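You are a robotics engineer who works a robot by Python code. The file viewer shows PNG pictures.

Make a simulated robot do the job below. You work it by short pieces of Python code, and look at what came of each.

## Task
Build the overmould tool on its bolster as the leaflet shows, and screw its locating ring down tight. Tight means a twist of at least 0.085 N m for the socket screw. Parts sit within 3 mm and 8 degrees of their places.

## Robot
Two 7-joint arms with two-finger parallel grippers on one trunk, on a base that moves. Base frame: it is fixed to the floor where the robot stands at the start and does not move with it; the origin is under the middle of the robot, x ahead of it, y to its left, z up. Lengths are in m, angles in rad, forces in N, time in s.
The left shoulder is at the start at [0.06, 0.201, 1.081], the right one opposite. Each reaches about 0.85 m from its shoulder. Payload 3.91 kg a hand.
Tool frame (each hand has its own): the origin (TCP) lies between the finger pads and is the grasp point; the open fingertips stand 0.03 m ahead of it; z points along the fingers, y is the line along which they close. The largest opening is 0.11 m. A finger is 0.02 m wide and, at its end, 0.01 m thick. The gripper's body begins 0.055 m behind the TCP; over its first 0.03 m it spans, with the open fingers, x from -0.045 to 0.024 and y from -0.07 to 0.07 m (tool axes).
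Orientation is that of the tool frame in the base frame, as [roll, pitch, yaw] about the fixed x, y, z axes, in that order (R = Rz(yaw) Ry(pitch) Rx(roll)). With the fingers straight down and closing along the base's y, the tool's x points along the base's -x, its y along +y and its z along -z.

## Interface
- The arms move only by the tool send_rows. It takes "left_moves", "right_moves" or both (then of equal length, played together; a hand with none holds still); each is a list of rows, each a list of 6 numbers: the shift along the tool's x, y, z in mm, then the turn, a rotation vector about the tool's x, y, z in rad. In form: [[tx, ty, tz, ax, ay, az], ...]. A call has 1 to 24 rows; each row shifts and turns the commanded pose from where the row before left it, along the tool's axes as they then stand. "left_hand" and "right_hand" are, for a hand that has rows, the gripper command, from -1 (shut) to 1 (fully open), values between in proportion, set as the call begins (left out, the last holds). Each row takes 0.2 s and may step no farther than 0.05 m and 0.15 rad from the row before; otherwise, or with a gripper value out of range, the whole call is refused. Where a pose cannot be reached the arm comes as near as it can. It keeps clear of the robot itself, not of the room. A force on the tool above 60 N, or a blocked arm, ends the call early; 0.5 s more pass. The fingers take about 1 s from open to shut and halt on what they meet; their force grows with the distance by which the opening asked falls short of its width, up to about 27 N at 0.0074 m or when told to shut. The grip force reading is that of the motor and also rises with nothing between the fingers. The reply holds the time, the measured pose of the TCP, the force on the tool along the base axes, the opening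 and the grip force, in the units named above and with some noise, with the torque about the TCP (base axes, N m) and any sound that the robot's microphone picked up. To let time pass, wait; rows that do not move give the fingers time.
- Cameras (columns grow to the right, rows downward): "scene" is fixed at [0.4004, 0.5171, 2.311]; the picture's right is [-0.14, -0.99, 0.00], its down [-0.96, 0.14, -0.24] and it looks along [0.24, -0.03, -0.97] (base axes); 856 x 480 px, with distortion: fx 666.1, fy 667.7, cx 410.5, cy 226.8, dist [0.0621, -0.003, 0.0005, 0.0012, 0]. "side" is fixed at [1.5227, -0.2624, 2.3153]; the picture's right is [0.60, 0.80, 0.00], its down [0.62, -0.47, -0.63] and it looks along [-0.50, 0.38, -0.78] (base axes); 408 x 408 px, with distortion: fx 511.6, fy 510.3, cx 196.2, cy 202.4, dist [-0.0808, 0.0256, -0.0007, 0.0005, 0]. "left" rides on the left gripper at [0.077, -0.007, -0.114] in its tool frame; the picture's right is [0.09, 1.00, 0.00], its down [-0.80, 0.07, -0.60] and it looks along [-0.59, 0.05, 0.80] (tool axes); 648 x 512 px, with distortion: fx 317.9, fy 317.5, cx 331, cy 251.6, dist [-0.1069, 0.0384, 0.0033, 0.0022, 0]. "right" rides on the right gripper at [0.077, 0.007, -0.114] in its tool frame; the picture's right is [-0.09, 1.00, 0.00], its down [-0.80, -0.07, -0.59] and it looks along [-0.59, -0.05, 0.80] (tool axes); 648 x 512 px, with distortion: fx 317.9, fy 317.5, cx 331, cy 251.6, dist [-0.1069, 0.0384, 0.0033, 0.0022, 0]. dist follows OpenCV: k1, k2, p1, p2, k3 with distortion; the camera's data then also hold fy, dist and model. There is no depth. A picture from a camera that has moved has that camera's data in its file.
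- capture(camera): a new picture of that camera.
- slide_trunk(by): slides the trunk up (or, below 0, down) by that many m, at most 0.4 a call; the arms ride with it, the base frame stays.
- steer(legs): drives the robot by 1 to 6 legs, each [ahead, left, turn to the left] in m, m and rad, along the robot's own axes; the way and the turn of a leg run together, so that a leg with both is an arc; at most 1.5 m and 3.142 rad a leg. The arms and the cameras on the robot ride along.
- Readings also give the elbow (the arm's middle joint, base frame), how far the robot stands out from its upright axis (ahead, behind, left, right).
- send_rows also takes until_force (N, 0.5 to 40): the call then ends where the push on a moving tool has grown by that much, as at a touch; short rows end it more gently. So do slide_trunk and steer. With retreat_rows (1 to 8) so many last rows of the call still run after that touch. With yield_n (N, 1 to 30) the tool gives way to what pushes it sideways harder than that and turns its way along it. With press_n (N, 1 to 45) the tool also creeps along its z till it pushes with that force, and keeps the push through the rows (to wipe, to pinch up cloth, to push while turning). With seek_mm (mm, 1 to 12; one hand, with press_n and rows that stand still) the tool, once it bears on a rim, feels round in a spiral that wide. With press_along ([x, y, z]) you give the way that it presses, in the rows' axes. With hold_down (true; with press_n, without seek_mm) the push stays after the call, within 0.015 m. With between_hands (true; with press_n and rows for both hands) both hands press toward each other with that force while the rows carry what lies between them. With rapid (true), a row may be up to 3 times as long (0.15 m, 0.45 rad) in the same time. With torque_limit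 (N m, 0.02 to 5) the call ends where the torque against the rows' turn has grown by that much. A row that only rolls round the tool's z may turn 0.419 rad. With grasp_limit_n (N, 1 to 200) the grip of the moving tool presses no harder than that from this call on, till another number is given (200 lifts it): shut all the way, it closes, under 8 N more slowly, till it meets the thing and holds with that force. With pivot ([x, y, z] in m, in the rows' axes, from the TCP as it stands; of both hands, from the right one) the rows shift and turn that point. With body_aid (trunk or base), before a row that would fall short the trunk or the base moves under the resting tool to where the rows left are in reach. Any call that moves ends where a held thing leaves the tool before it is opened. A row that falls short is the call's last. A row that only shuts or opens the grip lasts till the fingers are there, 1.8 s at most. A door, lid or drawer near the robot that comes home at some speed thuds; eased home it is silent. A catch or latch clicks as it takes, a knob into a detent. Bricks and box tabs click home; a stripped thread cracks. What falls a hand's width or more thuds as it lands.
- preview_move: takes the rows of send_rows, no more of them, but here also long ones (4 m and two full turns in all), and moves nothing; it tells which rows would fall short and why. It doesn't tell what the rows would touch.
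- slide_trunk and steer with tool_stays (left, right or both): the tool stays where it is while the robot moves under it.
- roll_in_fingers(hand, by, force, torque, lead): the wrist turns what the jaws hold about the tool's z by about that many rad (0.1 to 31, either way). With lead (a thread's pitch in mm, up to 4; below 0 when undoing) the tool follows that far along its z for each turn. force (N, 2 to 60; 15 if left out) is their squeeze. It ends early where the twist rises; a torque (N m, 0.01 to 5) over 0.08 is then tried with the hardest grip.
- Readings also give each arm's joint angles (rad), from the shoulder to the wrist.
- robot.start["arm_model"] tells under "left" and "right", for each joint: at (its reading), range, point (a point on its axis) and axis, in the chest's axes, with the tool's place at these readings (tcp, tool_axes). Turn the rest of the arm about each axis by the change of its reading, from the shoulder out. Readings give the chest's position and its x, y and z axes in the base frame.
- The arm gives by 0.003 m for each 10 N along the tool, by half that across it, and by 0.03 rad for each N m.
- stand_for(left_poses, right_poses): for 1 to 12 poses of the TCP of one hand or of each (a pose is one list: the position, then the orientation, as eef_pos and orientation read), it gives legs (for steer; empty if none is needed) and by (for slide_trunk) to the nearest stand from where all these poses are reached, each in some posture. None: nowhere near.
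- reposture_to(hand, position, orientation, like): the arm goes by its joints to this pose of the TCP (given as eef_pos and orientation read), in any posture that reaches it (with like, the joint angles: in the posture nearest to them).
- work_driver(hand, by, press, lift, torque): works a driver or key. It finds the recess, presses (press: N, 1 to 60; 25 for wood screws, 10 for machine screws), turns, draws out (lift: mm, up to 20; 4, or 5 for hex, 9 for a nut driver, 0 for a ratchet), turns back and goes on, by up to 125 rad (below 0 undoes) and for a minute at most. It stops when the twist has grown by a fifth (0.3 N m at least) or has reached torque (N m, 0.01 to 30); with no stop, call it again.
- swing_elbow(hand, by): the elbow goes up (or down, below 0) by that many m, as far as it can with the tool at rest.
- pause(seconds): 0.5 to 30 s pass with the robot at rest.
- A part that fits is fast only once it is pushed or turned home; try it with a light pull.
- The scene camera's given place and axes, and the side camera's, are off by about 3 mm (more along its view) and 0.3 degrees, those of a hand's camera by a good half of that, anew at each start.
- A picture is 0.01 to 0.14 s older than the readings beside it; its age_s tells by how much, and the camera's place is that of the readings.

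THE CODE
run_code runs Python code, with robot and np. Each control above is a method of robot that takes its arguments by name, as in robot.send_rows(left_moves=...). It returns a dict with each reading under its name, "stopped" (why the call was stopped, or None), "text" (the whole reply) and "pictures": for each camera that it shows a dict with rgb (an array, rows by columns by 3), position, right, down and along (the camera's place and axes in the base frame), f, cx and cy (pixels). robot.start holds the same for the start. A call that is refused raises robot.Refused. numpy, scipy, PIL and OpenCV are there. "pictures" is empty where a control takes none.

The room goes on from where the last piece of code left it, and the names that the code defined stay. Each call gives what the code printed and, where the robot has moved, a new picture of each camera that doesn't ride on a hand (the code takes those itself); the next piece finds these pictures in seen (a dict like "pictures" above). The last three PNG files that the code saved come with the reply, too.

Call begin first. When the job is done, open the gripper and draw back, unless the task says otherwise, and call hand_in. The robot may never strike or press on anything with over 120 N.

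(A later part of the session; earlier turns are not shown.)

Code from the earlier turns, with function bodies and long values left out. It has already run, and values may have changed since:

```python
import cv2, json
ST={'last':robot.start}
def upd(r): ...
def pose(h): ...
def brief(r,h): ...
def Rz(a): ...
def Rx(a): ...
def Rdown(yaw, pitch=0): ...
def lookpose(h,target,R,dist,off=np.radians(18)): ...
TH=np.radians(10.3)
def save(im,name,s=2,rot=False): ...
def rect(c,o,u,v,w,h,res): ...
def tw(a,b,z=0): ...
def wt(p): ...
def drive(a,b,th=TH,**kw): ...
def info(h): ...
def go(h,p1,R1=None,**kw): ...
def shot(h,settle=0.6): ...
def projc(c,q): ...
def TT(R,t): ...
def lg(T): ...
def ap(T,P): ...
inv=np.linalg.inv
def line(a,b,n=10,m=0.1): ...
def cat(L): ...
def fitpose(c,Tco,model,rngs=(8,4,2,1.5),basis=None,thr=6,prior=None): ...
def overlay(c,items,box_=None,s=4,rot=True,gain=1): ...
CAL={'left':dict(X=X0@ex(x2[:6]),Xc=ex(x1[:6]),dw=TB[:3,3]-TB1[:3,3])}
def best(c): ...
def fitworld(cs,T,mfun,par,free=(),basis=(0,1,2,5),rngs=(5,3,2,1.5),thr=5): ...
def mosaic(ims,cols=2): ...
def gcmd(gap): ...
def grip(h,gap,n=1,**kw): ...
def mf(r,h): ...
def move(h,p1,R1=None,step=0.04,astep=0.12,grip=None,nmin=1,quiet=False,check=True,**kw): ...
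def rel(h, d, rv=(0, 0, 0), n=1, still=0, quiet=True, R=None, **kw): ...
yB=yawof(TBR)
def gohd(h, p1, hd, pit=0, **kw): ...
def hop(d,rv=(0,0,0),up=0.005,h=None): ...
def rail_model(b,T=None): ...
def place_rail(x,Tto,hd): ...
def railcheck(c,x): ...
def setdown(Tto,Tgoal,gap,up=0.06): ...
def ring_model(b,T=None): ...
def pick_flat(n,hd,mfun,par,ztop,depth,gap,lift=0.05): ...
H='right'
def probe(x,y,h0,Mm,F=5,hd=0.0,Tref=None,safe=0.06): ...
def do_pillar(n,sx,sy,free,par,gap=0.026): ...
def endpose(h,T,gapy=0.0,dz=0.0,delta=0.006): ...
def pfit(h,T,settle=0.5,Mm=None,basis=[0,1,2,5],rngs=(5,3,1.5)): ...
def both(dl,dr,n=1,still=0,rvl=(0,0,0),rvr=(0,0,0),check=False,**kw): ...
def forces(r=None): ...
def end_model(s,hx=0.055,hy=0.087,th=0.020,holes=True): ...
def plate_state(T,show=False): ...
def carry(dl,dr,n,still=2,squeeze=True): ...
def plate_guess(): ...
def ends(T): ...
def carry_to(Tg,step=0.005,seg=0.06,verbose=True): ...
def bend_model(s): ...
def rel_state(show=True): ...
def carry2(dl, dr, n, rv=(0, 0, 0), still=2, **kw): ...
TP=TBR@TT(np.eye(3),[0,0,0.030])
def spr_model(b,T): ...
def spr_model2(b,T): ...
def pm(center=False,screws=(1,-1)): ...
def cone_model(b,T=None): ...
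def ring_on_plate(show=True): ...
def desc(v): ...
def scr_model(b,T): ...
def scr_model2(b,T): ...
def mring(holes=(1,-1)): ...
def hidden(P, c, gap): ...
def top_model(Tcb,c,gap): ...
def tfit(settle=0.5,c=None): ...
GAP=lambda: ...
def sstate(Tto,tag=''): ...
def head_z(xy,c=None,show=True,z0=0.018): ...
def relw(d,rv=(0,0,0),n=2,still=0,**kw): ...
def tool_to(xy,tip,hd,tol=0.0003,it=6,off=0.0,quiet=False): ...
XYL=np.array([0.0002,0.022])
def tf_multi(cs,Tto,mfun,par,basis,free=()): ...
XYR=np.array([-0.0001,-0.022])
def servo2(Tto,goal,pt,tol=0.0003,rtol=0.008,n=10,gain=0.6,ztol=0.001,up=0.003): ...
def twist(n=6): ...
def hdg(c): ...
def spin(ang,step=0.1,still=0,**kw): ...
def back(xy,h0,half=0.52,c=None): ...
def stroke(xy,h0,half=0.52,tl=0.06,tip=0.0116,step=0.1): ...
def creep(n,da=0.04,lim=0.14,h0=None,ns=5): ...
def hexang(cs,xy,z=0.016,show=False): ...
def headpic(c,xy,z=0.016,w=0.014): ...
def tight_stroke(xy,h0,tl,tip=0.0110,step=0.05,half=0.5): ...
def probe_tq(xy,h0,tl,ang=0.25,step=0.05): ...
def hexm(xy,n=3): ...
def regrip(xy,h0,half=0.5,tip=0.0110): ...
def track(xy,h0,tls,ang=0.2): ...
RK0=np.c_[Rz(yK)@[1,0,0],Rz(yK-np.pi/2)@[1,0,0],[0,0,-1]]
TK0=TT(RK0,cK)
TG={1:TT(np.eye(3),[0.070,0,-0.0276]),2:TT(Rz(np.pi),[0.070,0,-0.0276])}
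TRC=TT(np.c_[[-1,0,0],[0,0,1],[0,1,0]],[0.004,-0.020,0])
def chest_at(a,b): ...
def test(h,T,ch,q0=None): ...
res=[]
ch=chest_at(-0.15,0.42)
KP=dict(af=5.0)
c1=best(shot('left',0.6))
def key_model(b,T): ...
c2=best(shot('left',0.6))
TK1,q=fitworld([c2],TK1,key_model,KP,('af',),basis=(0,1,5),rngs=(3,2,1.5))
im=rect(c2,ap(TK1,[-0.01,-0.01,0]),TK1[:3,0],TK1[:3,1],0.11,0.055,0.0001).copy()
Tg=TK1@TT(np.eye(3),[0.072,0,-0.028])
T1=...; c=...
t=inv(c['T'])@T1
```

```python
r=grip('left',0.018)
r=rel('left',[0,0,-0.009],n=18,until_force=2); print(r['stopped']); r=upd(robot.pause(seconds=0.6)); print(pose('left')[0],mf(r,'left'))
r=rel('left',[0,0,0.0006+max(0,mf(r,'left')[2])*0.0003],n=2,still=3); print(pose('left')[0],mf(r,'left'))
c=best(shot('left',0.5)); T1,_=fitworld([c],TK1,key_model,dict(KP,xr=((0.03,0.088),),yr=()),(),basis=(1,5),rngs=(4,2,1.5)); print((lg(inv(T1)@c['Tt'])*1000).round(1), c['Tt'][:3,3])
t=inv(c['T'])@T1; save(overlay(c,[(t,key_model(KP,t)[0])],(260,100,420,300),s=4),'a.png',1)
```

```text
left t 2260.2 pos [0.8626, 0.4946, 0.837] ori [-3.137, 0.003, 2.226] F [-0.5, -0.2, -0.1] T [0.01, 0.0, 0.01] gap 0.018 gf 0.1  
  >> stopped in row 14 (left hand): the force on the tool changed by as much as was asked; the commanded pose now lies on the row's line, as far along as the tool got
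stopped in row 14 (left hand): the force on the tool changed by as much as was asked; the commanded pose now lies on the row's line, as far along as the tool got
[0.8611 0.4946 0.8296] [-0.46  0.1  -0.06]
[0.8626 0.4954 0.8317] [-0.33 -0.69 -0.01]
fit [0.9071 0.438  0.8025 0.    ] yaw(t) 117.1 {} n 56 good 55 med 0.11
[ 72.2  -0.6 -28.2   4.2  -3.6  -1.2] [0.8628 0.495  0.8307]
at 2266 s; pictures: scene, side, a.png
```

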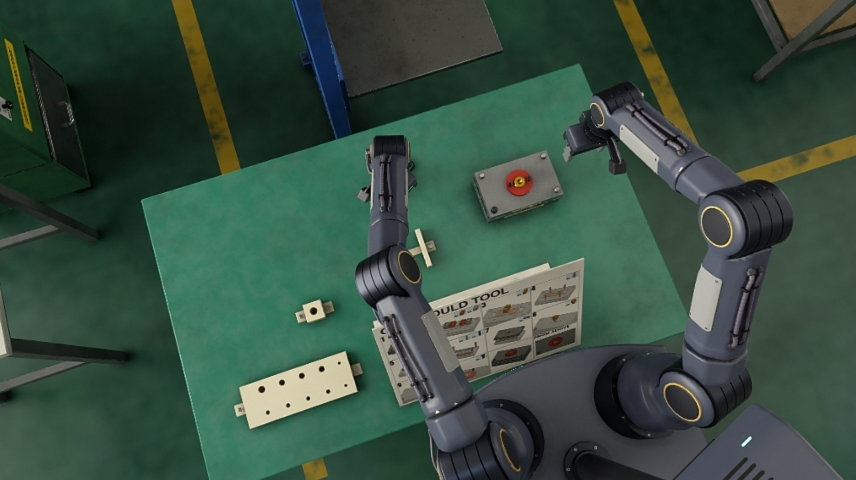

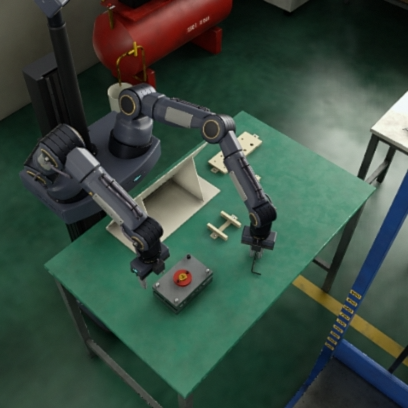

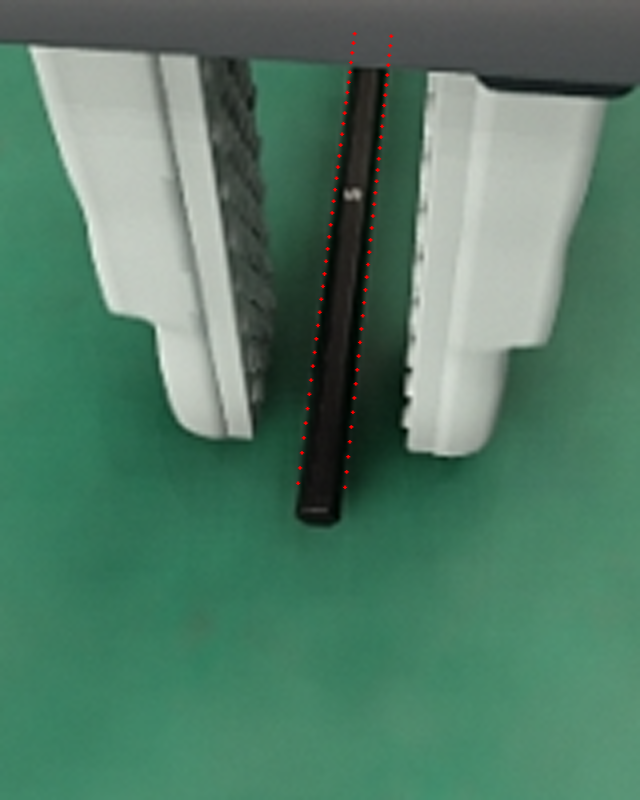

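```python
r=rel('left',[0,0,-0.0006],n=2,still=3); print(pose('left')[0],mf(r,'left'))
r=grip('left',0); r=upd(robot.pause(seconds=0.6)); print(mf(r,'left'))
c0=best(shot('left',0.5)); KEYPICK=c0['Tt'].copy()
r=rel('left',[0,0,0.02],n=8,quiet=False)
c=best(shot('left',0.8)); 
TLK=inv(TT(np.eye(3),[0.072,0,-0.028])); t=inv(CAL['left']['X'])@TLK
save(overlay(c,[(t,key_model(KP,t)[0])],(260,100,420,300),s=4),'a.png',1)
```

```text
[0.8625 0.4954 0.8316] [ 0.46 -0.06 -0.01]
left t 2267.8 pos [0.8626, 0.4949, 0.8316] ori [-3.139, 0.007, 2.223] F [-0.1, -0.7, 0.5] T [0.02, -0.02, 0.0] gap 0.0046 gf 26.7  
[ 0.12  0.11 -0.09]
left t 2271.0 pos [0.8614, 0.4966, 0.8502] ori [-3.137, 0.005, 2.223] F [-0.4, 0.5, -0.5] T [0.03, 0.03, -0.01] gap 0.0046 gf 26.8
at 2272 s; pictures: scene, side, a.png
```

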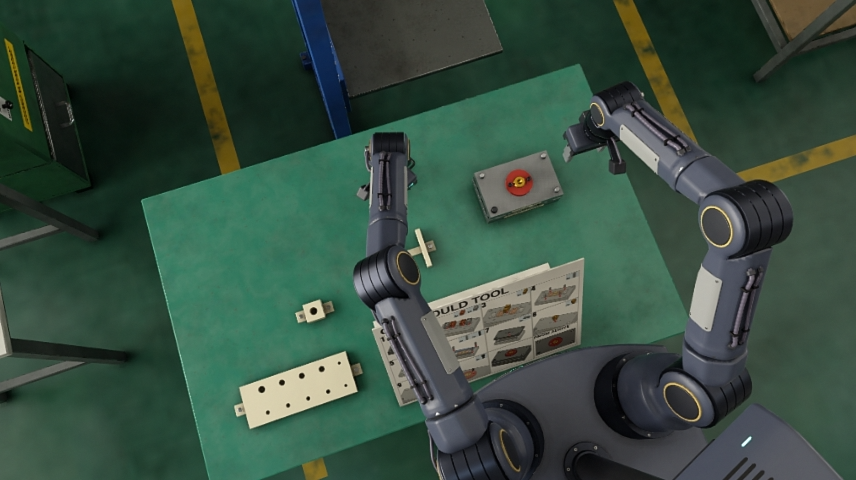

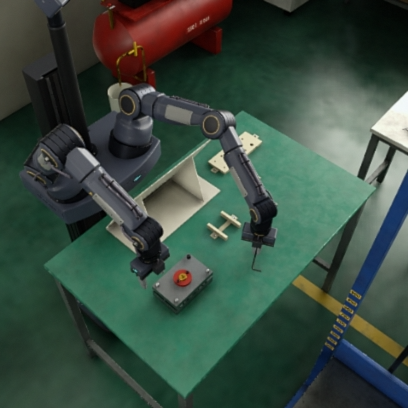

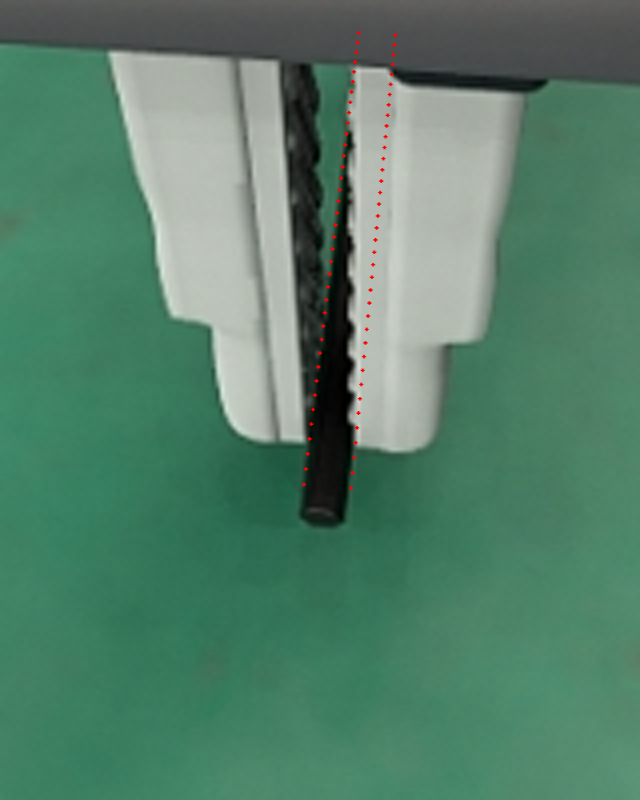

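```python
def keyguess(h='left'): return TT(pose(h)[1],pose(h)[0])@(TLK if h=='left' else TRK)
r=gohd(H,tw(0.42,0.22,1.02),1.2,grip=gcmd(0.07)); info(H)
tg=keyguess()[:3,3]+RK0[:,0]*0.03
R=Rdown(TH+1.0,0.25); pp=lookpose(H,tg,R,0.26,np.radians(30)); print(wt(pp))
print(test(H,TT(R,pp),None,ST['last'][H+'_joint angles'])[:4])
```

```text
right q [-0.15, 0.82, 0.024, 1.309, -0.408, 1.1, -0.831] elbow(t) [0.1545 0.1172 1.3646] tcp(t) [0.4198 0.2217 1.0206] trunk 0.008 clear [0.197 0.199 0.136]
[0.4902 0.4216 0.9172]
(array([-0.3162,  1.3237,  0.0636,  0.8513, -0.3042,  0.9035, -0.5095]), np.float64(5.1790312618474655e-06), np.float64(0.7357420368788985), np.float64(0.09878247891882855))
at 2274 s; pictures: scene, side
```

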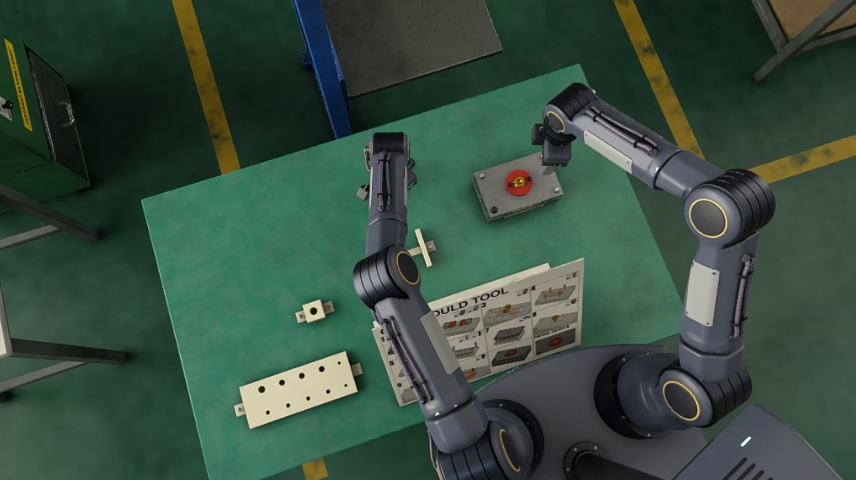

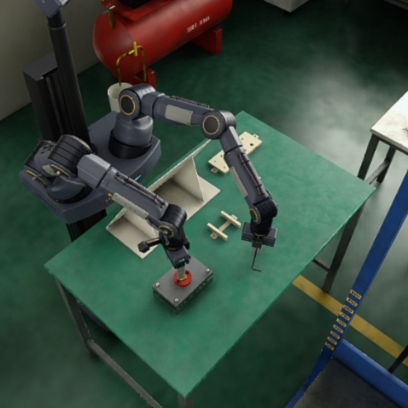

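```python
R=Rdown(TH+1.0,0.45); pp=lookpose(H,tg,R,0.32,np.radians(28)); print(wt(pp))
r=go(H,pp,R,quiet=True); info(H)
ims=[]; cs=[]
for dt in (0.6,10):
    c=best(shot(H,dt)); cs.append(c); cl=best(shot('left',0)); T=cl['Tt']@TLK; t=inv(c['T'])@T
    ims.append(overlay(c,[(t,key_model(KP,t)[0][::3])],None if not ims else bx,s=5)) if False else None
    u=projc(c,ap(t,np.array([[0,0,0],[0.092,0,0],[0,0.033,0]]))); 
    if dt<1: bx=tuple(np.r_[u.min(0)-25,u.max(0)+25].astype(int))
    ims.append(overlay(c,[(t,key_model(KP,t)[0][::3])],bx,s=5))
save(mosaic(ims,2),'a.png',1); print(ST['last']['left_finger_gap'])
```

```text
[0.4575 0.3708 0.9425]
right q [-0.157, 1.047, 0.131, 1.326, -0.258, 0.539, -0.62] elbow(t) [0.2019 0.1499 1.3118] tcp(t) [0.4578 0.3681 0.9425] trunk 0.008 clear [0.158 0.134 0.167]
0.0046
at 2286 s; pictures: scene, side, a.png
```

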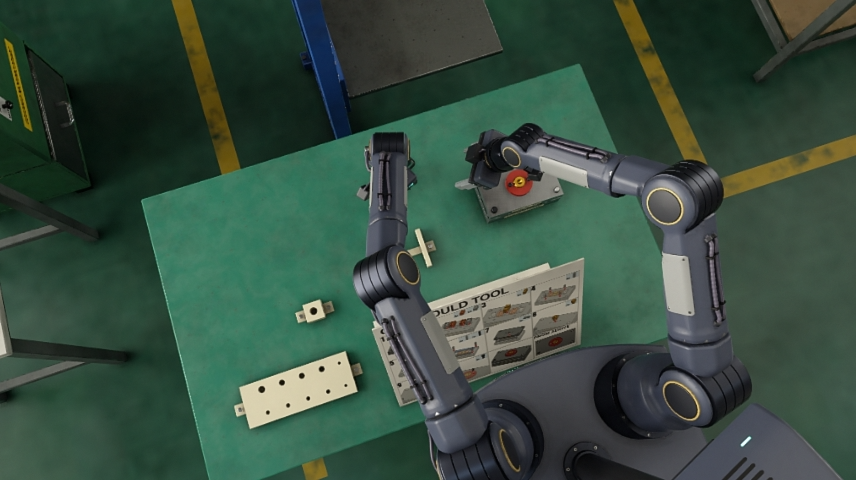

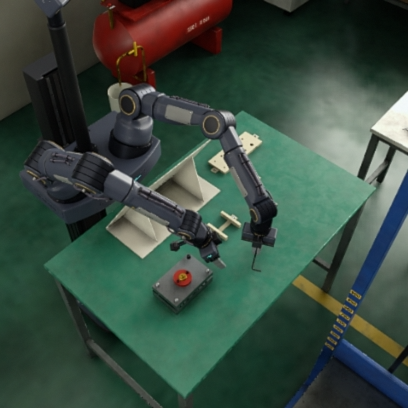

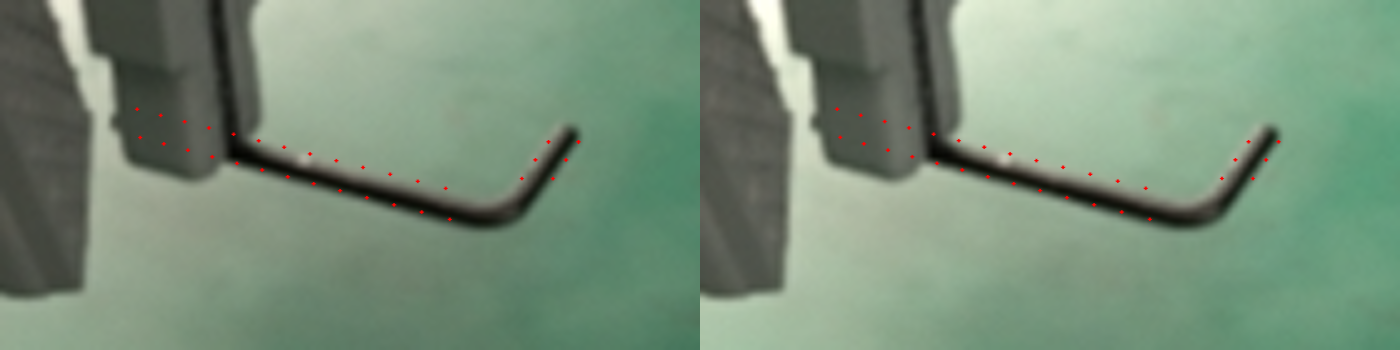

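```python
r=gohd(H,tw(0.42,0.16,1.05),1.5,grip=gcmd(0.03)); info(H)
def TKho(hx,tilt,a,b,z):
    R=np.c_[Rz(TH+np.radians(hx))@[1,0,0],Rz(TH+np.radians(hx)-np.pi/2)@[1,0,0],[0,0,-1]]@Rx(np.radians(tilt)); assert R[2,1]<0
    return TT(R,tw(a,b,z))
for args in ((165,60,0.44,0.40,1.0),(165,60,0.46,0.38,0.98),(160,60,0.46,0.38,1.0),(160,70,0.46,0.38,1.0),(170,60,0.46,0.38,1.0),(160,65,0.45,0.40,1.03)):
    T=TKho(*args); ql,el,ml,cll,pl=test('left',T@inv(TLK),None); qr,er,mr,clr,pr=test('right',T@TRC,None,[0,1.0,0.6,1.3,-0.6,1.0,-2.2])
    print(args,ql.round(2),round(el,4),round(cll,3),qr.round(2),round(er,4),round(clr,3),'elbows',wt(pl[3]).round(2),wt(pr[3]).round(2))
```

```text
right q [-0.005, 0.738, 0.124, 1.29, -0.468, 1.194, -1.204] elbow(t) [0.1365 0.079  1.371 ] tcp(t) [0.4196 0.1613 1.0514] trunk 0.008 clear [0.21  0.23  0.155]
(165, 60, 0.44, 0.4, 1.0) [ 0.42  1.03  0.57  1.32  0.19  1.18 -0.35] 0.0 0.099 [ 0.08  1.03  0.65  1.32 -0.6   0.81 -2.26] 0.0 0.16 elbows [0.17 0.74 1.26] [0.2  0.08 1.29]
(165, 60, 0.46, 0.38, 0.98) [ 0.38  1.12  0.57  1.22  0.16  1.18 -0.33] 0.0 0.093 [ 0.12  1.08  0.65  1.25 -0.6   0.83 -2.33] 0.0 0.158 elbows [0.19 0.72 1.24] [0.21 0.07 1.27]
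(160, 60, 0.46, 0.38, 1.0) [ 0.34  1.13  0.56  1.12  0.14  1.32 -0.33] 0.0 0.096 [ 0.1   1.02  0.62  1.28 -0.6   0.8  -2.22] 0.0 0.166 elbows [0.2  0.71 1.24] [0.2  0.07 1.29]
(160, 70, 0.46, 0.38, 1.0) [ 0.4   1.22  0.62  1.06  0.21  1.39 -0.38] 0.0 0.07 [-0.03  1.04  0.54  1.17 -0.64  0.98 -2.15] 0.0 0.162 elbows [0.2  0.72 1.21] [0.21 0.11 1.3 ]
(170, 60, 0.46, 0.38, 1.0) [ 0.4   1.05  0.59  1.32  0.2   1.07 -0.28] 0.0 0.103 [ 0.13  1.08  0.69  1.19 -0.58  0.93 -2.43] 0.0 0.163 elbows [0.18 0.73 1.26] [0.21 0.07 1.27]
(160, 65, 0.45, 0.4, 1.03) [ 0.4   1.08  0.59  1.15  0.21  1.39 -0.35] 0.0 0.107 [-0.02  0.99  0.59  1.23 -0.61  0.93 -2.13] 0.0 0.172 elbows [0.19 0.73 1.25] [0.2  0.1  1.31]
at 2289 s; pictures: scene, side
```

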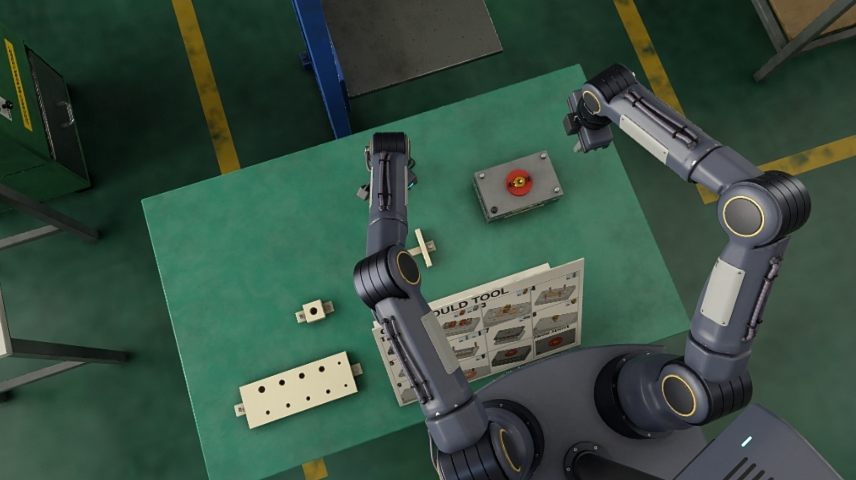

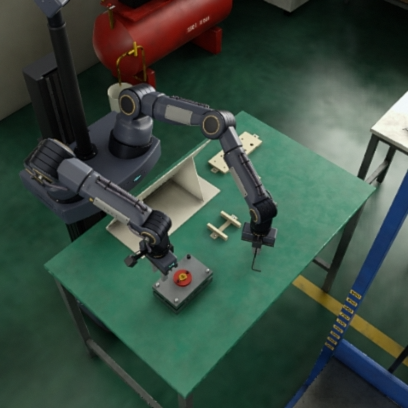

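```python
TKH=TKho(162,60,0.45,0.41,0.99); TL=TKH@inv(TLK)
r=move('left',pose('left')[0]+[0,0,0.08],step=0.012,quiet=True)
r=go('left',TL[:3,3],TL[:3,:3],step=0.012,astep=0.06,quiet=True); info('left'); print(ST['last']['left_finger_gap'])
Tpre=TKH@TRC@TT(np.eye(3),[0,0,-0.06])
r=go(H,Tpre[:3,3]+tw(0,-0.10,0.02)-tw(0,0,0),Tpre[:3,:3],quiet=True); info(H)
r=go(H,Tpre[:3,3],Tpre[:3,:3],step=0.02,quiet=True); info(H)
c=best(shot(H,0.6)); cl=best(shot('left',0)); T=cl['Tt']@TLK; t=inv(c['T'])@T
save(overlay(c,[(t,key_model(KP,t)[0][::2])],(200,60,480,330),s=3.5),'a.png',1)
save(cl['rgb'],'b.png',1.4,True)
```

```text
left q [0.445, 1.093, 0.616, 1.211, 0.099, 1.279, -0.339] elbow(t) [0.1787 0.7394 1.239 ] tcp(t) [0.3877 0.4595 1.0036] trunk 0.008 clear [0.103 0.096 0.114]
0.0046
right q [0.283, 0.794, 0.66, 1.367, -0.414, 0.941, -2.468] elbow(t) [0.1411 0.0185 1.3368] tcp(t) [0.4355 0.2736 1.0778] trunk 0.008 clear [0.212 0.221 0.19 ]
right q [0.058, 0.902, 0.585, 1.333, -0.48, 0.841, -2.265] elbow(t) [0.1749 0.0753 1.3284] tcp(t) [0.4347 0.3744 1.0596] trunk 0.008 clear [0.189 0.186 0.179]
at 2301 s; pictures: scene, side, a.png, b.png
```

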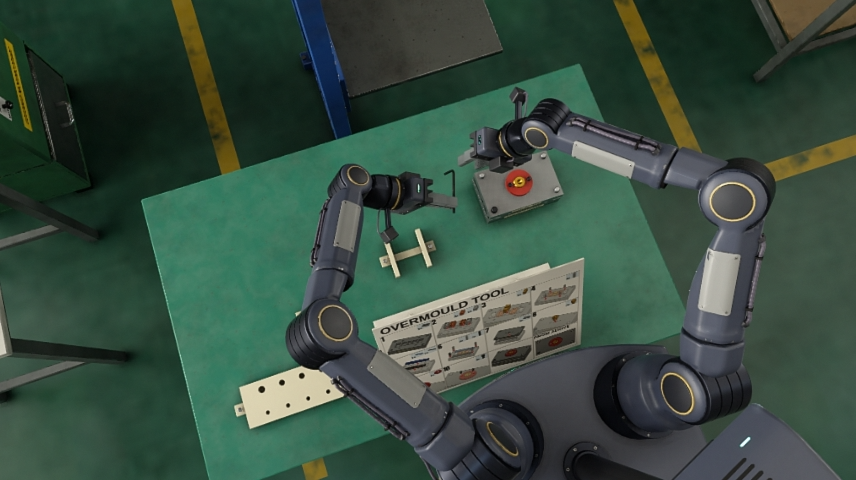

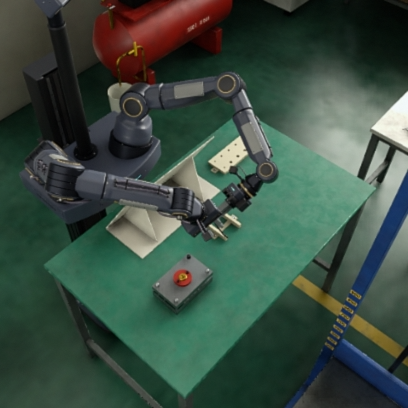

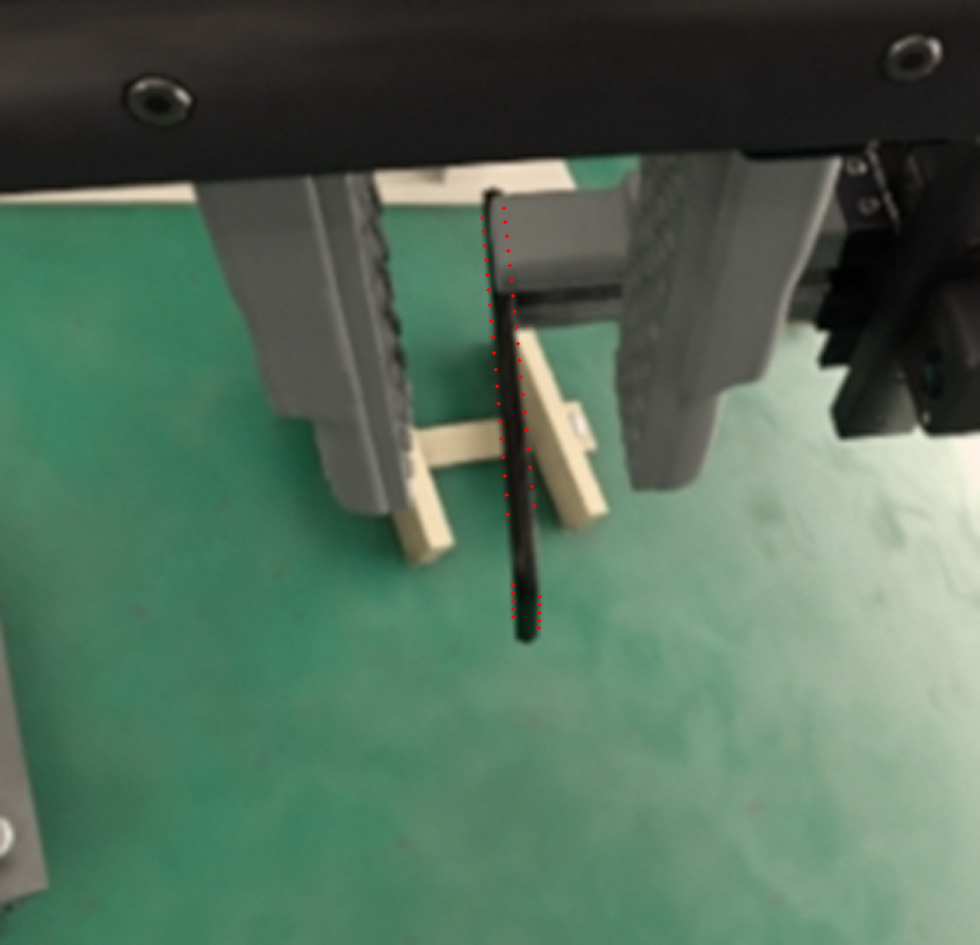

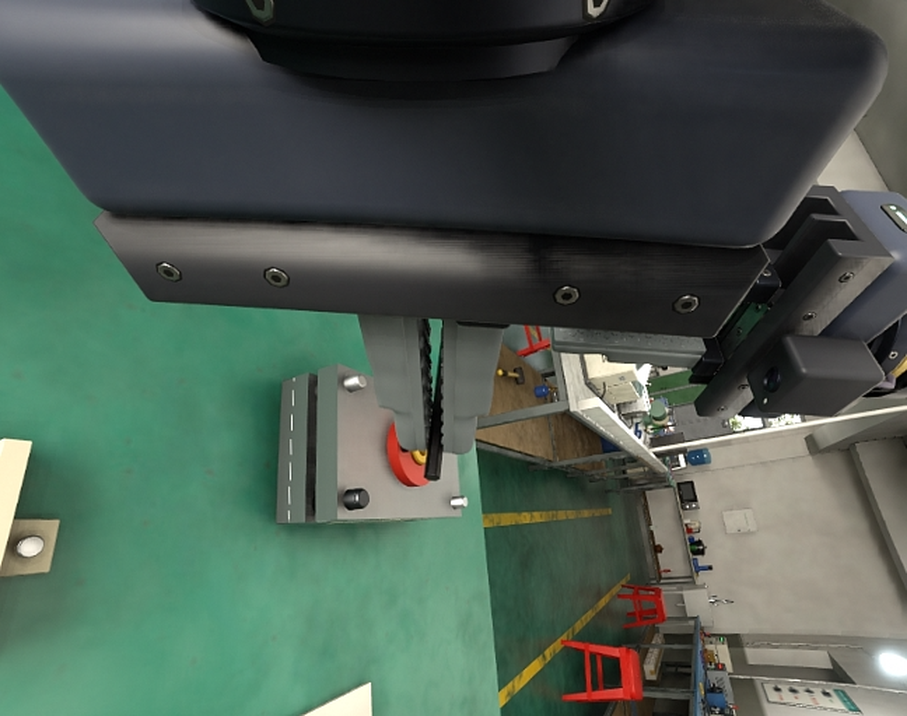

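```python
TRC=TT(np.c_[[-1,0,0],[0,0,1],[0,1,0]],[0.004,-0.015,0]); TRK=inv(TRC)
def see_key(par=None,basis=(2,3,4)):
    c=best(shot(H,0.5)); cl=best(shot('left',0)); T=cl['Tt']@TLK
    T1,_=fitworld([c],T,key_model,par or dict(KP,xr=((0.010,0.056),),yr=((0.009,0.031),)),(),basis=basis,rngs=(3,2,1.5))
    E=lg(inv(T1@TRC)@c['Tt']); print('hand vs goal (tool axes)',(E[:3]*1000).round(2),E[3:].round(4),'key vs guess',(lg(inv(T)@T1)*1000).round(1)); return c,T1,E
r=grip(H,0.02)
c,T1,E=see_key(); Tg=T1@TRC@TT(np.eye(3),[0,0,-0.025])
r=move(H,Tg[:3,3],Tg[:3,:3],step=0.01,quiet=True)
c,T1,E=see_key(); Tg=T1@TRC
r=move(H,Tg[:3,3],Tg[:3,:3],step=0.003,quiet=True,until_force=3)
c,T1,E=see_key(); t=inv(c['T'])@T1
save(overlay(c,[(t,key_model(KP,t)[0][::2])],(260,120,420,310),s=5),'a.png',1)
```

```text
right t 2301.9 pos [0.8172, 0.331, 1.06] ori [-2.621, 0.0, -0.14] F [-0.9, 0.0, -0.2] T [0.02, -0.02, -0.01] gap 0.0198 gf 0.1  
fit [0.8233 0.3721 0.9898 1.5102] yaw(t) 161.5 {} n 67 good 58 med 0.1
hand vs goal (tool axes) [  4.36   0.09 -66.21] [-0.0182  0.0011 -0.0071] key vs guess [  0.    0.    0.3 -14.2   8.3   0. ]
fit [0.8235 0.3713 0.9902 1.5226] yaw(t) 161.6 {} n 67 good 63 med 0.07
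hand vs goal (tool axes) [ -1.37   0.89 -24.59] [ 0.0053 -0.0038 -0.0001] key vs guess [ 0.   0.   0.2 -6.2  4.4  0. ]
fit [0.8235 0.3713 0.9901 1.5278] yaw(t) 161.8 {} n 58 good 57 med 0.11
hand vs goal (tool axes) [ 0.38 -0.03 -1.13] [ 0.0078 -0.0037  0.0033] key vs guess [ 0.   0.   0.3 -3.2  2.  -0. ]
at 2307 s; pictures: scene, side, a.png
```

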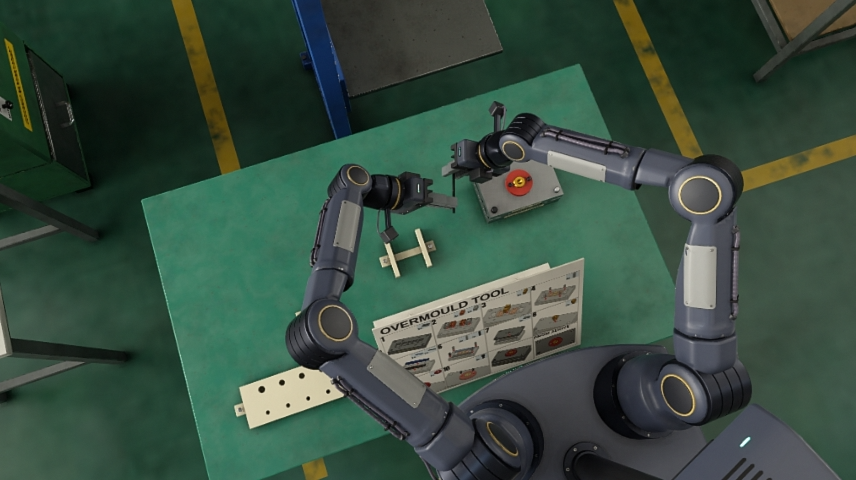

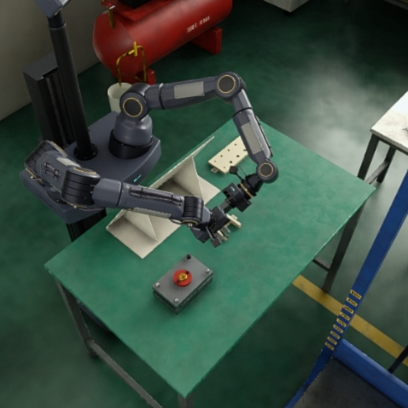

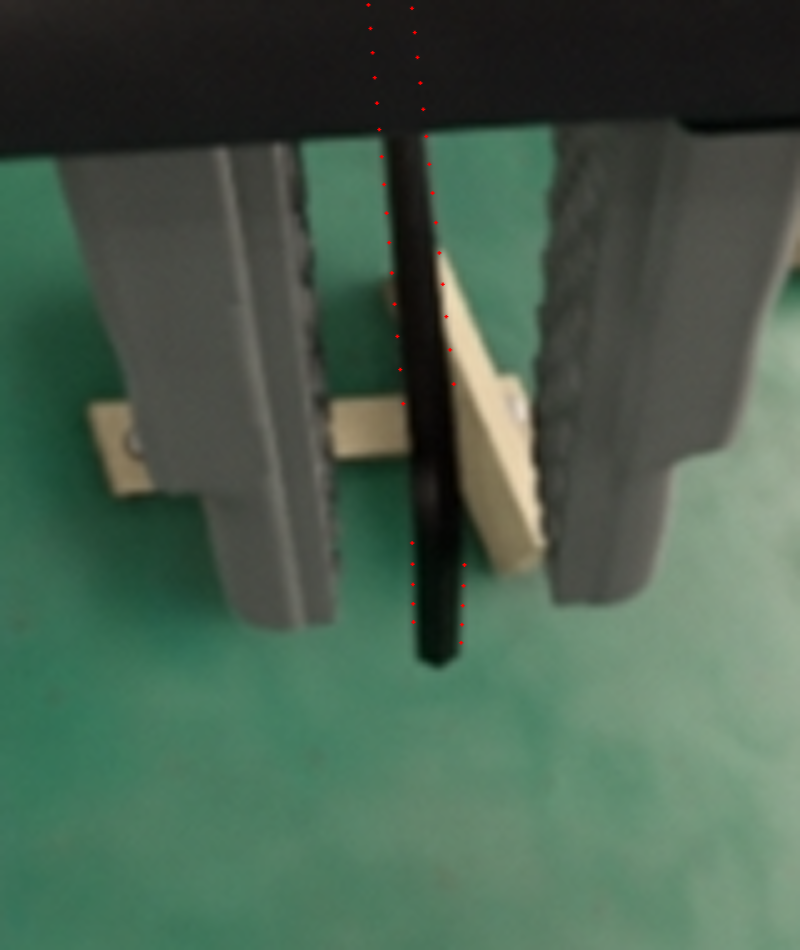

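```python
r=grip(H,0); r=upd(robot.pause(seconds=0.6)); print(mf(r,'left'),mf(r,'right'),r['left_finger_gap'],r['right_finger_gap'],r['right_grasp_force'])
c=best(shot(H,0)); cl=best(shot('left',0)); TRK=inv(c['Tt'])@cl['Tt']@TLK; HO=dict(TL=cl['Tt'].copy(),TR=c['Tt'].copy()); print(TRK.round(4))
assert 0.002<r['right_finger_gap']<0.0055 and r['right_grasp_force']>20
r=grip('left',0.03)
r=upd(robot.send_rows(left_moves=[[0,0,-10,0,0,0]]*4)); r=upd(robot.send_rows(left_moves=[[-10,0,-2,0,0,0]]*4,left_hand=gcmd(0.09))); brief(r,H)
c=best(shot(H,0.5)); cl=best(shot('left',0)); T=c['Tt']@TRK; t=inv(cl['T'])@T
save(overlay(cl,[(t,key_model(KP,t)[0][::2])],(180,60,480,330),s=3.5,gain=1.3),'a.png',1)
t=inv(CAL[H]['X'])@TRK
save(overlay(c,[(t,key_model(KP,t)[0][::2])],(280,140,400,260),s=6),'b.png',1)
```

```text
right t 2307.8 pos [0.8184, 0.3624, 1.0027] ori [-2.606, 0.006, -0.14] F [0.4, -0.2, 1.1] T [0.01, 0.01, -0.03] gap 0.0043 gf 26.9  
[-0.84 -0.03 -0.98] [ 1.2  -0.25  1.22] 0.0046 0.0043 27.2
[[-1.      0.0025  0.0043  0.0031]
 [ 0.0043  0.0094  0.9999 -0.0009]
 [ 0.0024  1.     -0.0094  0.0165]
 [ 0.      0.      0.      1.    ]]
left t 2309.2 pos [0.7558, 0.405, 1.0045] ori [-2.096, -0.001, 3.006] F [-0.3, 0.4, -0.3] T [0.02, 0.03, 0.02] gap 0.0306 gf 0.1  
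right t 2311.7 pos [0.818, 0.3632, 1.0025] ori [-2.606, 0.004, -0.138] F [0.3, 1.1, 0.4] T [0.02, -0.01, -0.03] gap 0.0043 gf 27.2
at 2312 s; pictures: scene, side, a.png, b.png
```

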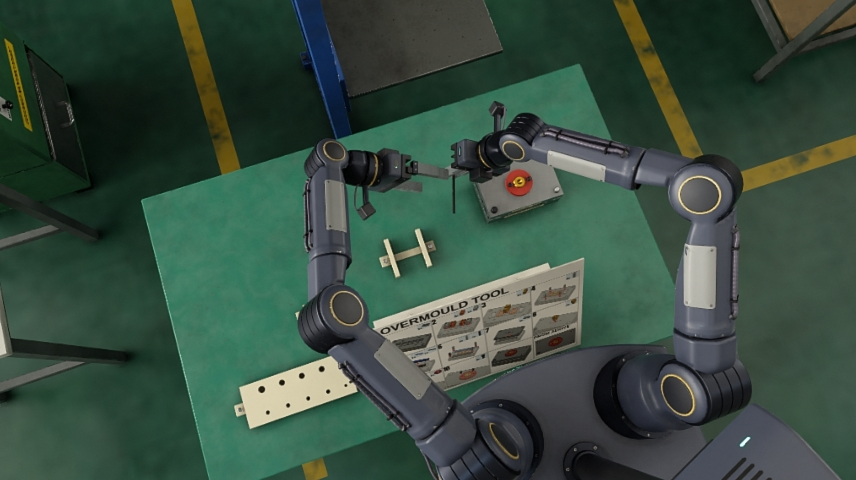

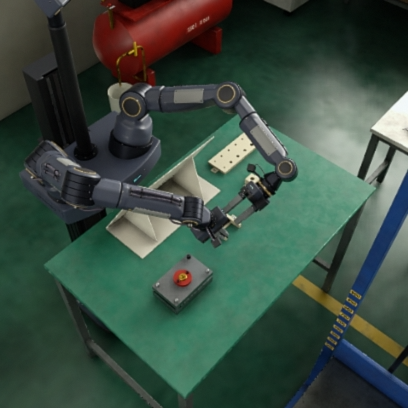

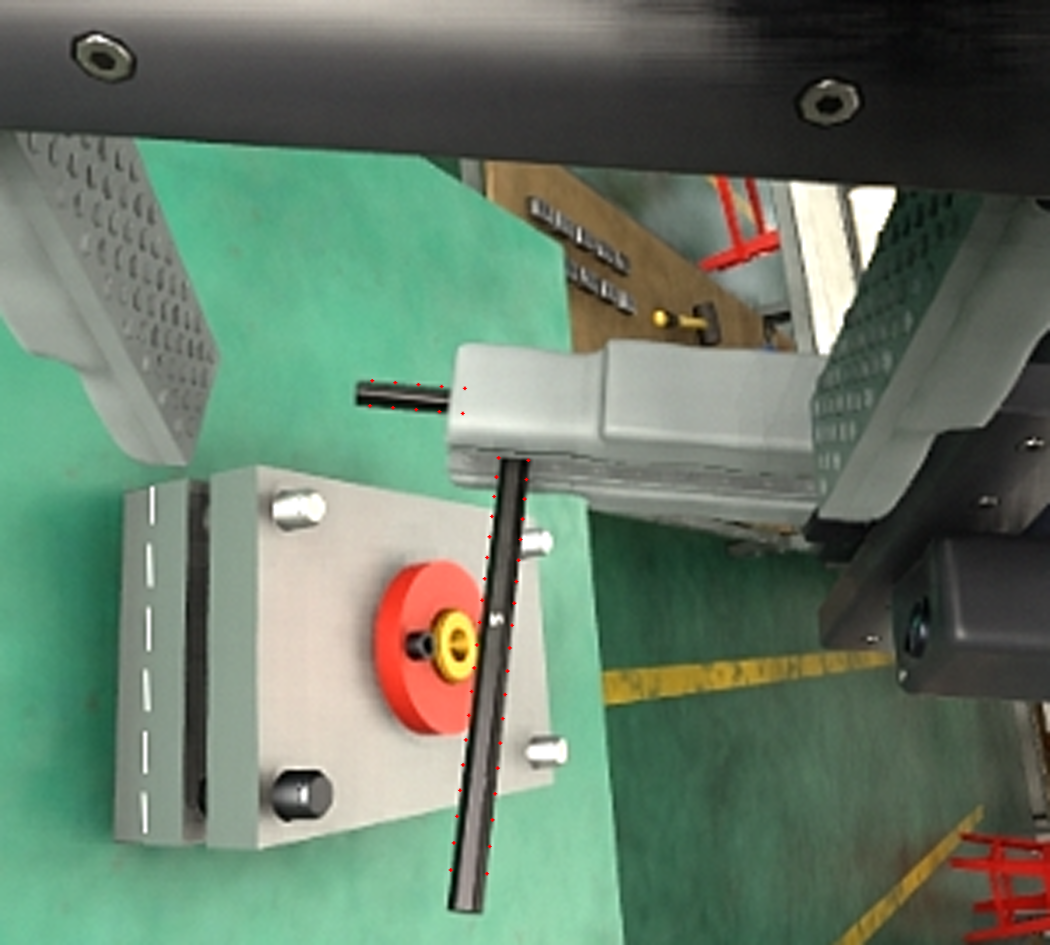

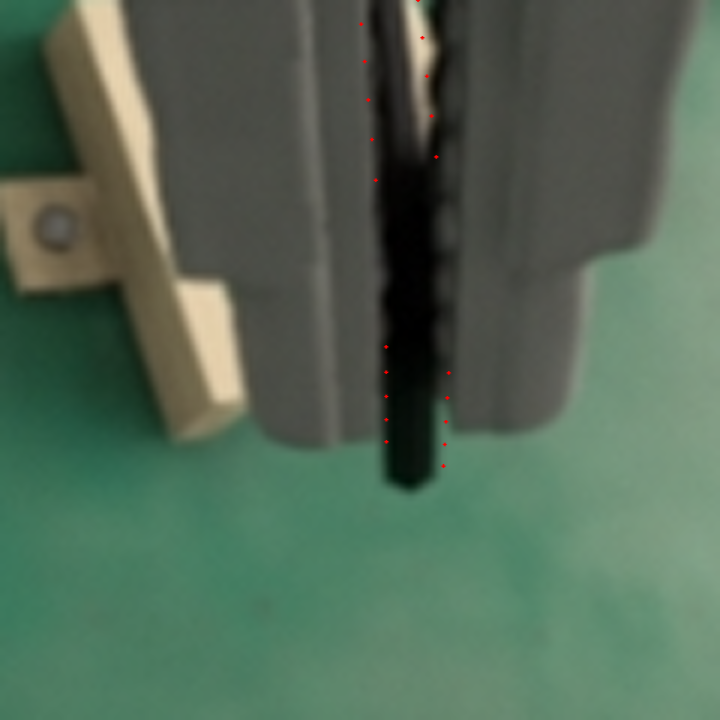

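```python
def key_full(b,T):
    P,Tn,pol=key_model(dict(b,xr=((0.018,0.088),),yr=((0.017,0.031),)),T)
    p,t=line((-0.002,b['LB']/1000,0),(0.002,b['LB']/1000,0),4,0)
    return np.vstack([P,p]),np.vstack([Tn,t]),np.r_[pol,np.zeros(4)]
TRK0=TRK.copy(); TRK=TT(TRC[:3,:3].T,[TRK0[0,3],0,TRK0[2,3]])
T1,q=fitworld([cl],c['Tt']@TRK,key_full,dict(KP,LB=33.0),('LB',),basis=(0,1,5),rngs=(3,2,1.5)); TRK1=inv(c['Tt'])@T1; print(TRK1.round(4),q)
def tip_model(b,T):
    rc=0.002887; L_=b['LB']/1000
    Ls=[line((-rc,L_,0),(-rc/2,L_,s*0.0025),3,0.2) for s in (1,-1)]+[line((-rc/2,0.026,s*0.0025),(-rc/2,0.031,s*0.0025),4,0) for s in (1,-1)]
    P,Tn=cat(Ls); return P,Tn,np.zeros(len(P))
TRK2,_=tf_multi([c],TRK1,tip_model,q,(0,2)); print('tip',ap(TRK1,[0,q['LB']/1000,0])*1000,ap(TRK2,[0,q['LB']/1000,0])*1000); KQ=q
r=upd(robot.send_rows(left_moves=[[0,0,-15,0,0,0]]*4))
r=gohd(H,tw(0.44,0.30,1.05),2.6); r=gohd(H,tw(0.42,0.02,1.05),1.57); info(H)
r=gohd('left',tw(0.42,0.45,1.02),-1.2,grip=gcmd(0.07)); info('left')
LV=[]
for hd_ in (-1.57,-0.8,0.0):
    R=Rdown(TH+hd_); r=gohd('left',ap(TP,[0,0,0.03+0.024])-R[:,0]*0.02,hd_); info('left')
    for k in range(2):
        cl=best(shot('left',0.5)); T=inv(cl['T'])@TP
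        Mm=top_model(T,cl,0.07); T,st=fitpose(cl,T,Mm,rngs=(4,2.5),basis=[0,1,2,5]); cl['Tcb'],cl['st']=fitpose(cl,T,top_model(T,cl,0.07),rngs=(2,1.5),basis=[0,1,2,5]); LV.append(cl)
    print(cl['st'],hexang(LV[-2:],XYL),hexang(LV[-2:],XYR))
save(mosaic([headpic(c_,xy) for xy in (XYL,XYR) for c_ in LV[::2]],3),'a.png',1.3)
```

```text
fit [0.8228 0.371  0.9894 1.5177] yaw(t) 161.6 {'LB': 33.51} n 84 good 83 med 0.11
[[-1.      0.0055 -0.      0.0031]
 [ 0.      0.      1.      0.    ]
 [ 0.0055  1.     -0.      0.0162]
 [ 0.      0.      0.      1.    ]] {'af': 5.0, 'LB': 33.50865970836609}
fit [ 0.0026 -0.0001  0.0162 -2.2187] yaw(t) 169.7 {} n 14 good 14 med 0.11
tip [ 3.3128  0.     49.7039] [ 2.8076 -0.0543 49.7067]
right q [0.237, 0.695, 0.084, 1.206, -0.424, 1.204, -1.597] elbow(t) [0.1213 0.0258 1.3635] tcp(t) [0.4186 0.0202 1.0461] trunk 0.008 clear [0.22  0.28  0.246]
left q [-0.077, 0.909, 0.346, 1.265, -0.654, 1.189, -0.588] elbow(t) [0.1734 0.6162 1.3407] tcp(t) [0.4189 0.4489 1.0182] trunk 0.008 clear [0.16  0.182 0.134]
left q [-0.393, 1.41, 0.375, 0.845, -0.738, 1.21, -0.707] elbow(t) [0.2157 0.4633 1.2336] tcp(t) [0.4079 0.2442 0.9124] trunk 0.008 clear [0.084 0.099 0.143]
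code149:8: RuntimeWarning: invalid value encountered in log
  best_=max(((np.log(samp(xy[0]+dx,xy[1]+dy,0.0034)+5).mean()-np.log(samp(xy[0]+dx,xy[1]+dy,0.002)+5).mean(),dx,dy) for dx in np.arange(-8,9,2)*1e-4 for dy in np.arange(-8,9,2)*1e-4))
code149:10: RuntimeWarning: invalid value encountered in log
  p=np.mean([np.log(samp(x,y,r)+5) for r in (0.0025,0.0028,0.0031)],0); hs.append(-(p*np.exp(6j*th)).mean())
(148, 140, 0.108) (np.float64(20.8), np.float64(0.111), (np.float64(-0.6), np.float64(0.2))) (np.float64(nan), np.float64(nan), (np.float64(0.4), np.float64(0.6)))
left q [-0.414, 1.428, 0.291, 0.773, -0.649, 1.211, -0.005] elbow(t) [0.2186 0.4562 1.2296] tcp(t) [0.4237 0.2483 0.9147] trunk 0.008 clear [0.084 0.099 0.141]
(182, 176, 0.078) (np.float64(11.3), np.float64(0.104), (np.float64(-0.2), np.float64(0.2))) (np.float64(8.0), np.float64(0.094), (np.float64(-0.2), np.float64(0.4)))
left q [-0.436, 1.4, 0.159, 0.798, -0.51, 1.164, 0.735] elbow(t) [0.2118 0.4527 1.2433] tcp(t) [0.4291 0.2603 0.9143] trunk 0.008 clear [0.093 0.105 0.128]
(173, 171, 0.11) (np.float64(22.8), np.float64(0.042), (np.float64(-0.8), np.float64(-0.8))) (np.float64(32.9), np.float64(0.027), (np.float64(-0.8), np.float64(-0.8)))
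at 2330 s; pictures: scene, side, a.png
```

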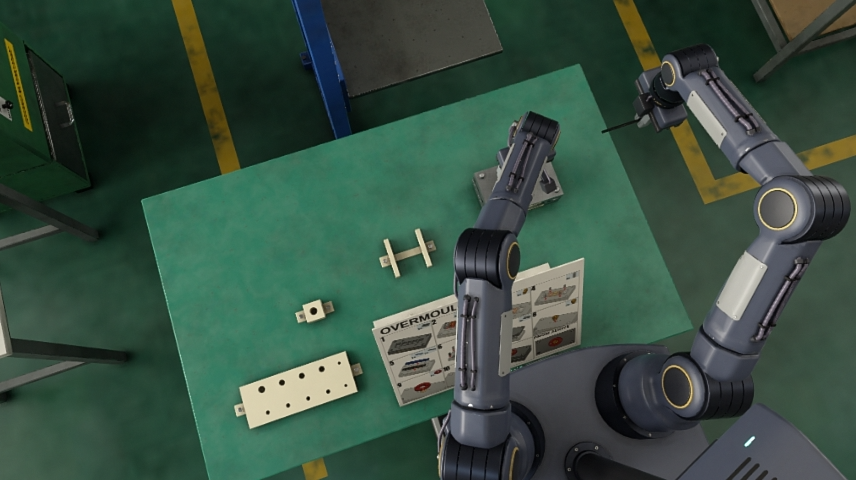

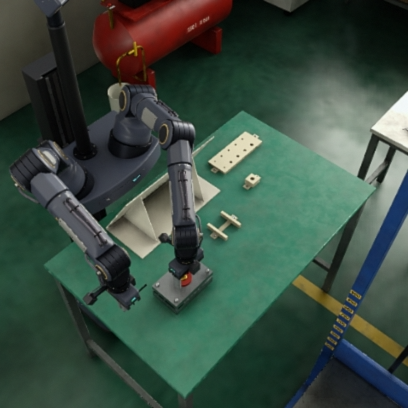

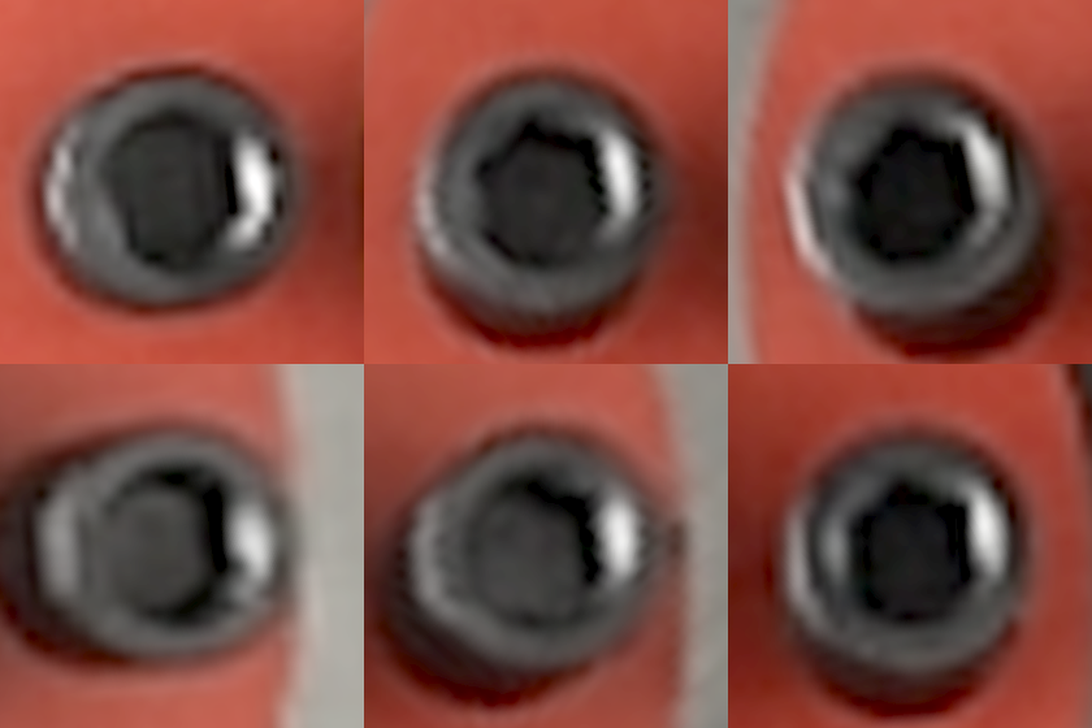

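```python
r=gohd('left',tw(0.42,0.30,1.0),-0.5); r=gohd('left',tw(0.40,0.62,1.08),-0.6,grip=gcmd(0.03)); info('left')
TIP=ap(TRK2,[0,KQ['LB']/1000,0]); print(TIP)
hdR=np.radians(67)
R=Rdown(yB+hdR)
r=go(H,ap(TP,[-0.042,-0.02,0.07])-R@TIP,R,quiet=True); info(H)
r=go(H,ap(TP,[-0.042,-0.02,0.006])-R@TIP,R,step=0.015,quiet=True)
c=tfit(); print(c['st'],ap(c['Tbt'],TIP)*1000)
r=rel(H,[0,0,-0.009],n=18,until_force=2); r=rel(H,[0,0,-0.0008],n=2,still=3)
c=tfit(); print(c['st'],ap(c['Tbt'],TIP)*1000,mf(ST['last'],H)); dz=ap(c['Tbt'],TIP)[2]
r=rel(H,[0,0,0.03],n=4)
T=TRK2.copy(); T[2,3]+=dz
chs=[best(shot(H,0.5)) for i in range(3)]
TRK,_=tf_multi(chs,T,tip_model,KQ,(0,2)); TIP=ap(TRK,[0,KQ['LB']/1000,0]); print(TIP*1000)
t=inv(CAL[H]['X'])@TRK
save(overlay(chs[0],[(t,tip_model(KQ,t)[0])],(310,150,360,200),s=16,gain=1.3),'a.png',1)
```

```text
left q [0.176, 0.654, 0.297, 1.312, -0.557, 1.272, -0.354] elbow(t) [0.1109 0.6902 1.3777] tcp(t) [0.4027 0.6183 1.0797] trunk 0.008 clear [0.195 0.214 0.151]
[ 0.0028 -0.0001  0.0497]
right q [-0.211, 0.799, -0.016, 1.55, -0.435, 0.908, -0.679] elbow(t) [0.148  0.1281 1.3801] tcp(t) [0.3692 0.2441 0.9792] trunk 0.008 clear [0.2   0.149 0.086]
(65, 62, 0.102) [-42.3549 -18.9022   7.1126]
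  >> stopped in row 18 (right hand): the force on the tool changed by as much as was asked; the commanded pose now lies on the row's line, as far along as the tool got
(59, 54, 0.134) [-43.1192 -19.233    0.0547] [-0.28 -0.68  1.72]
fit [ 0.0026 -0.0001  0.0163 -2.2187] yaw(t) 169.7 {} n 42 good 42 med 0.07
[ 2.792  -0.1353 49.7615]
at 2346 s; pictures: scene, side, a.png
```

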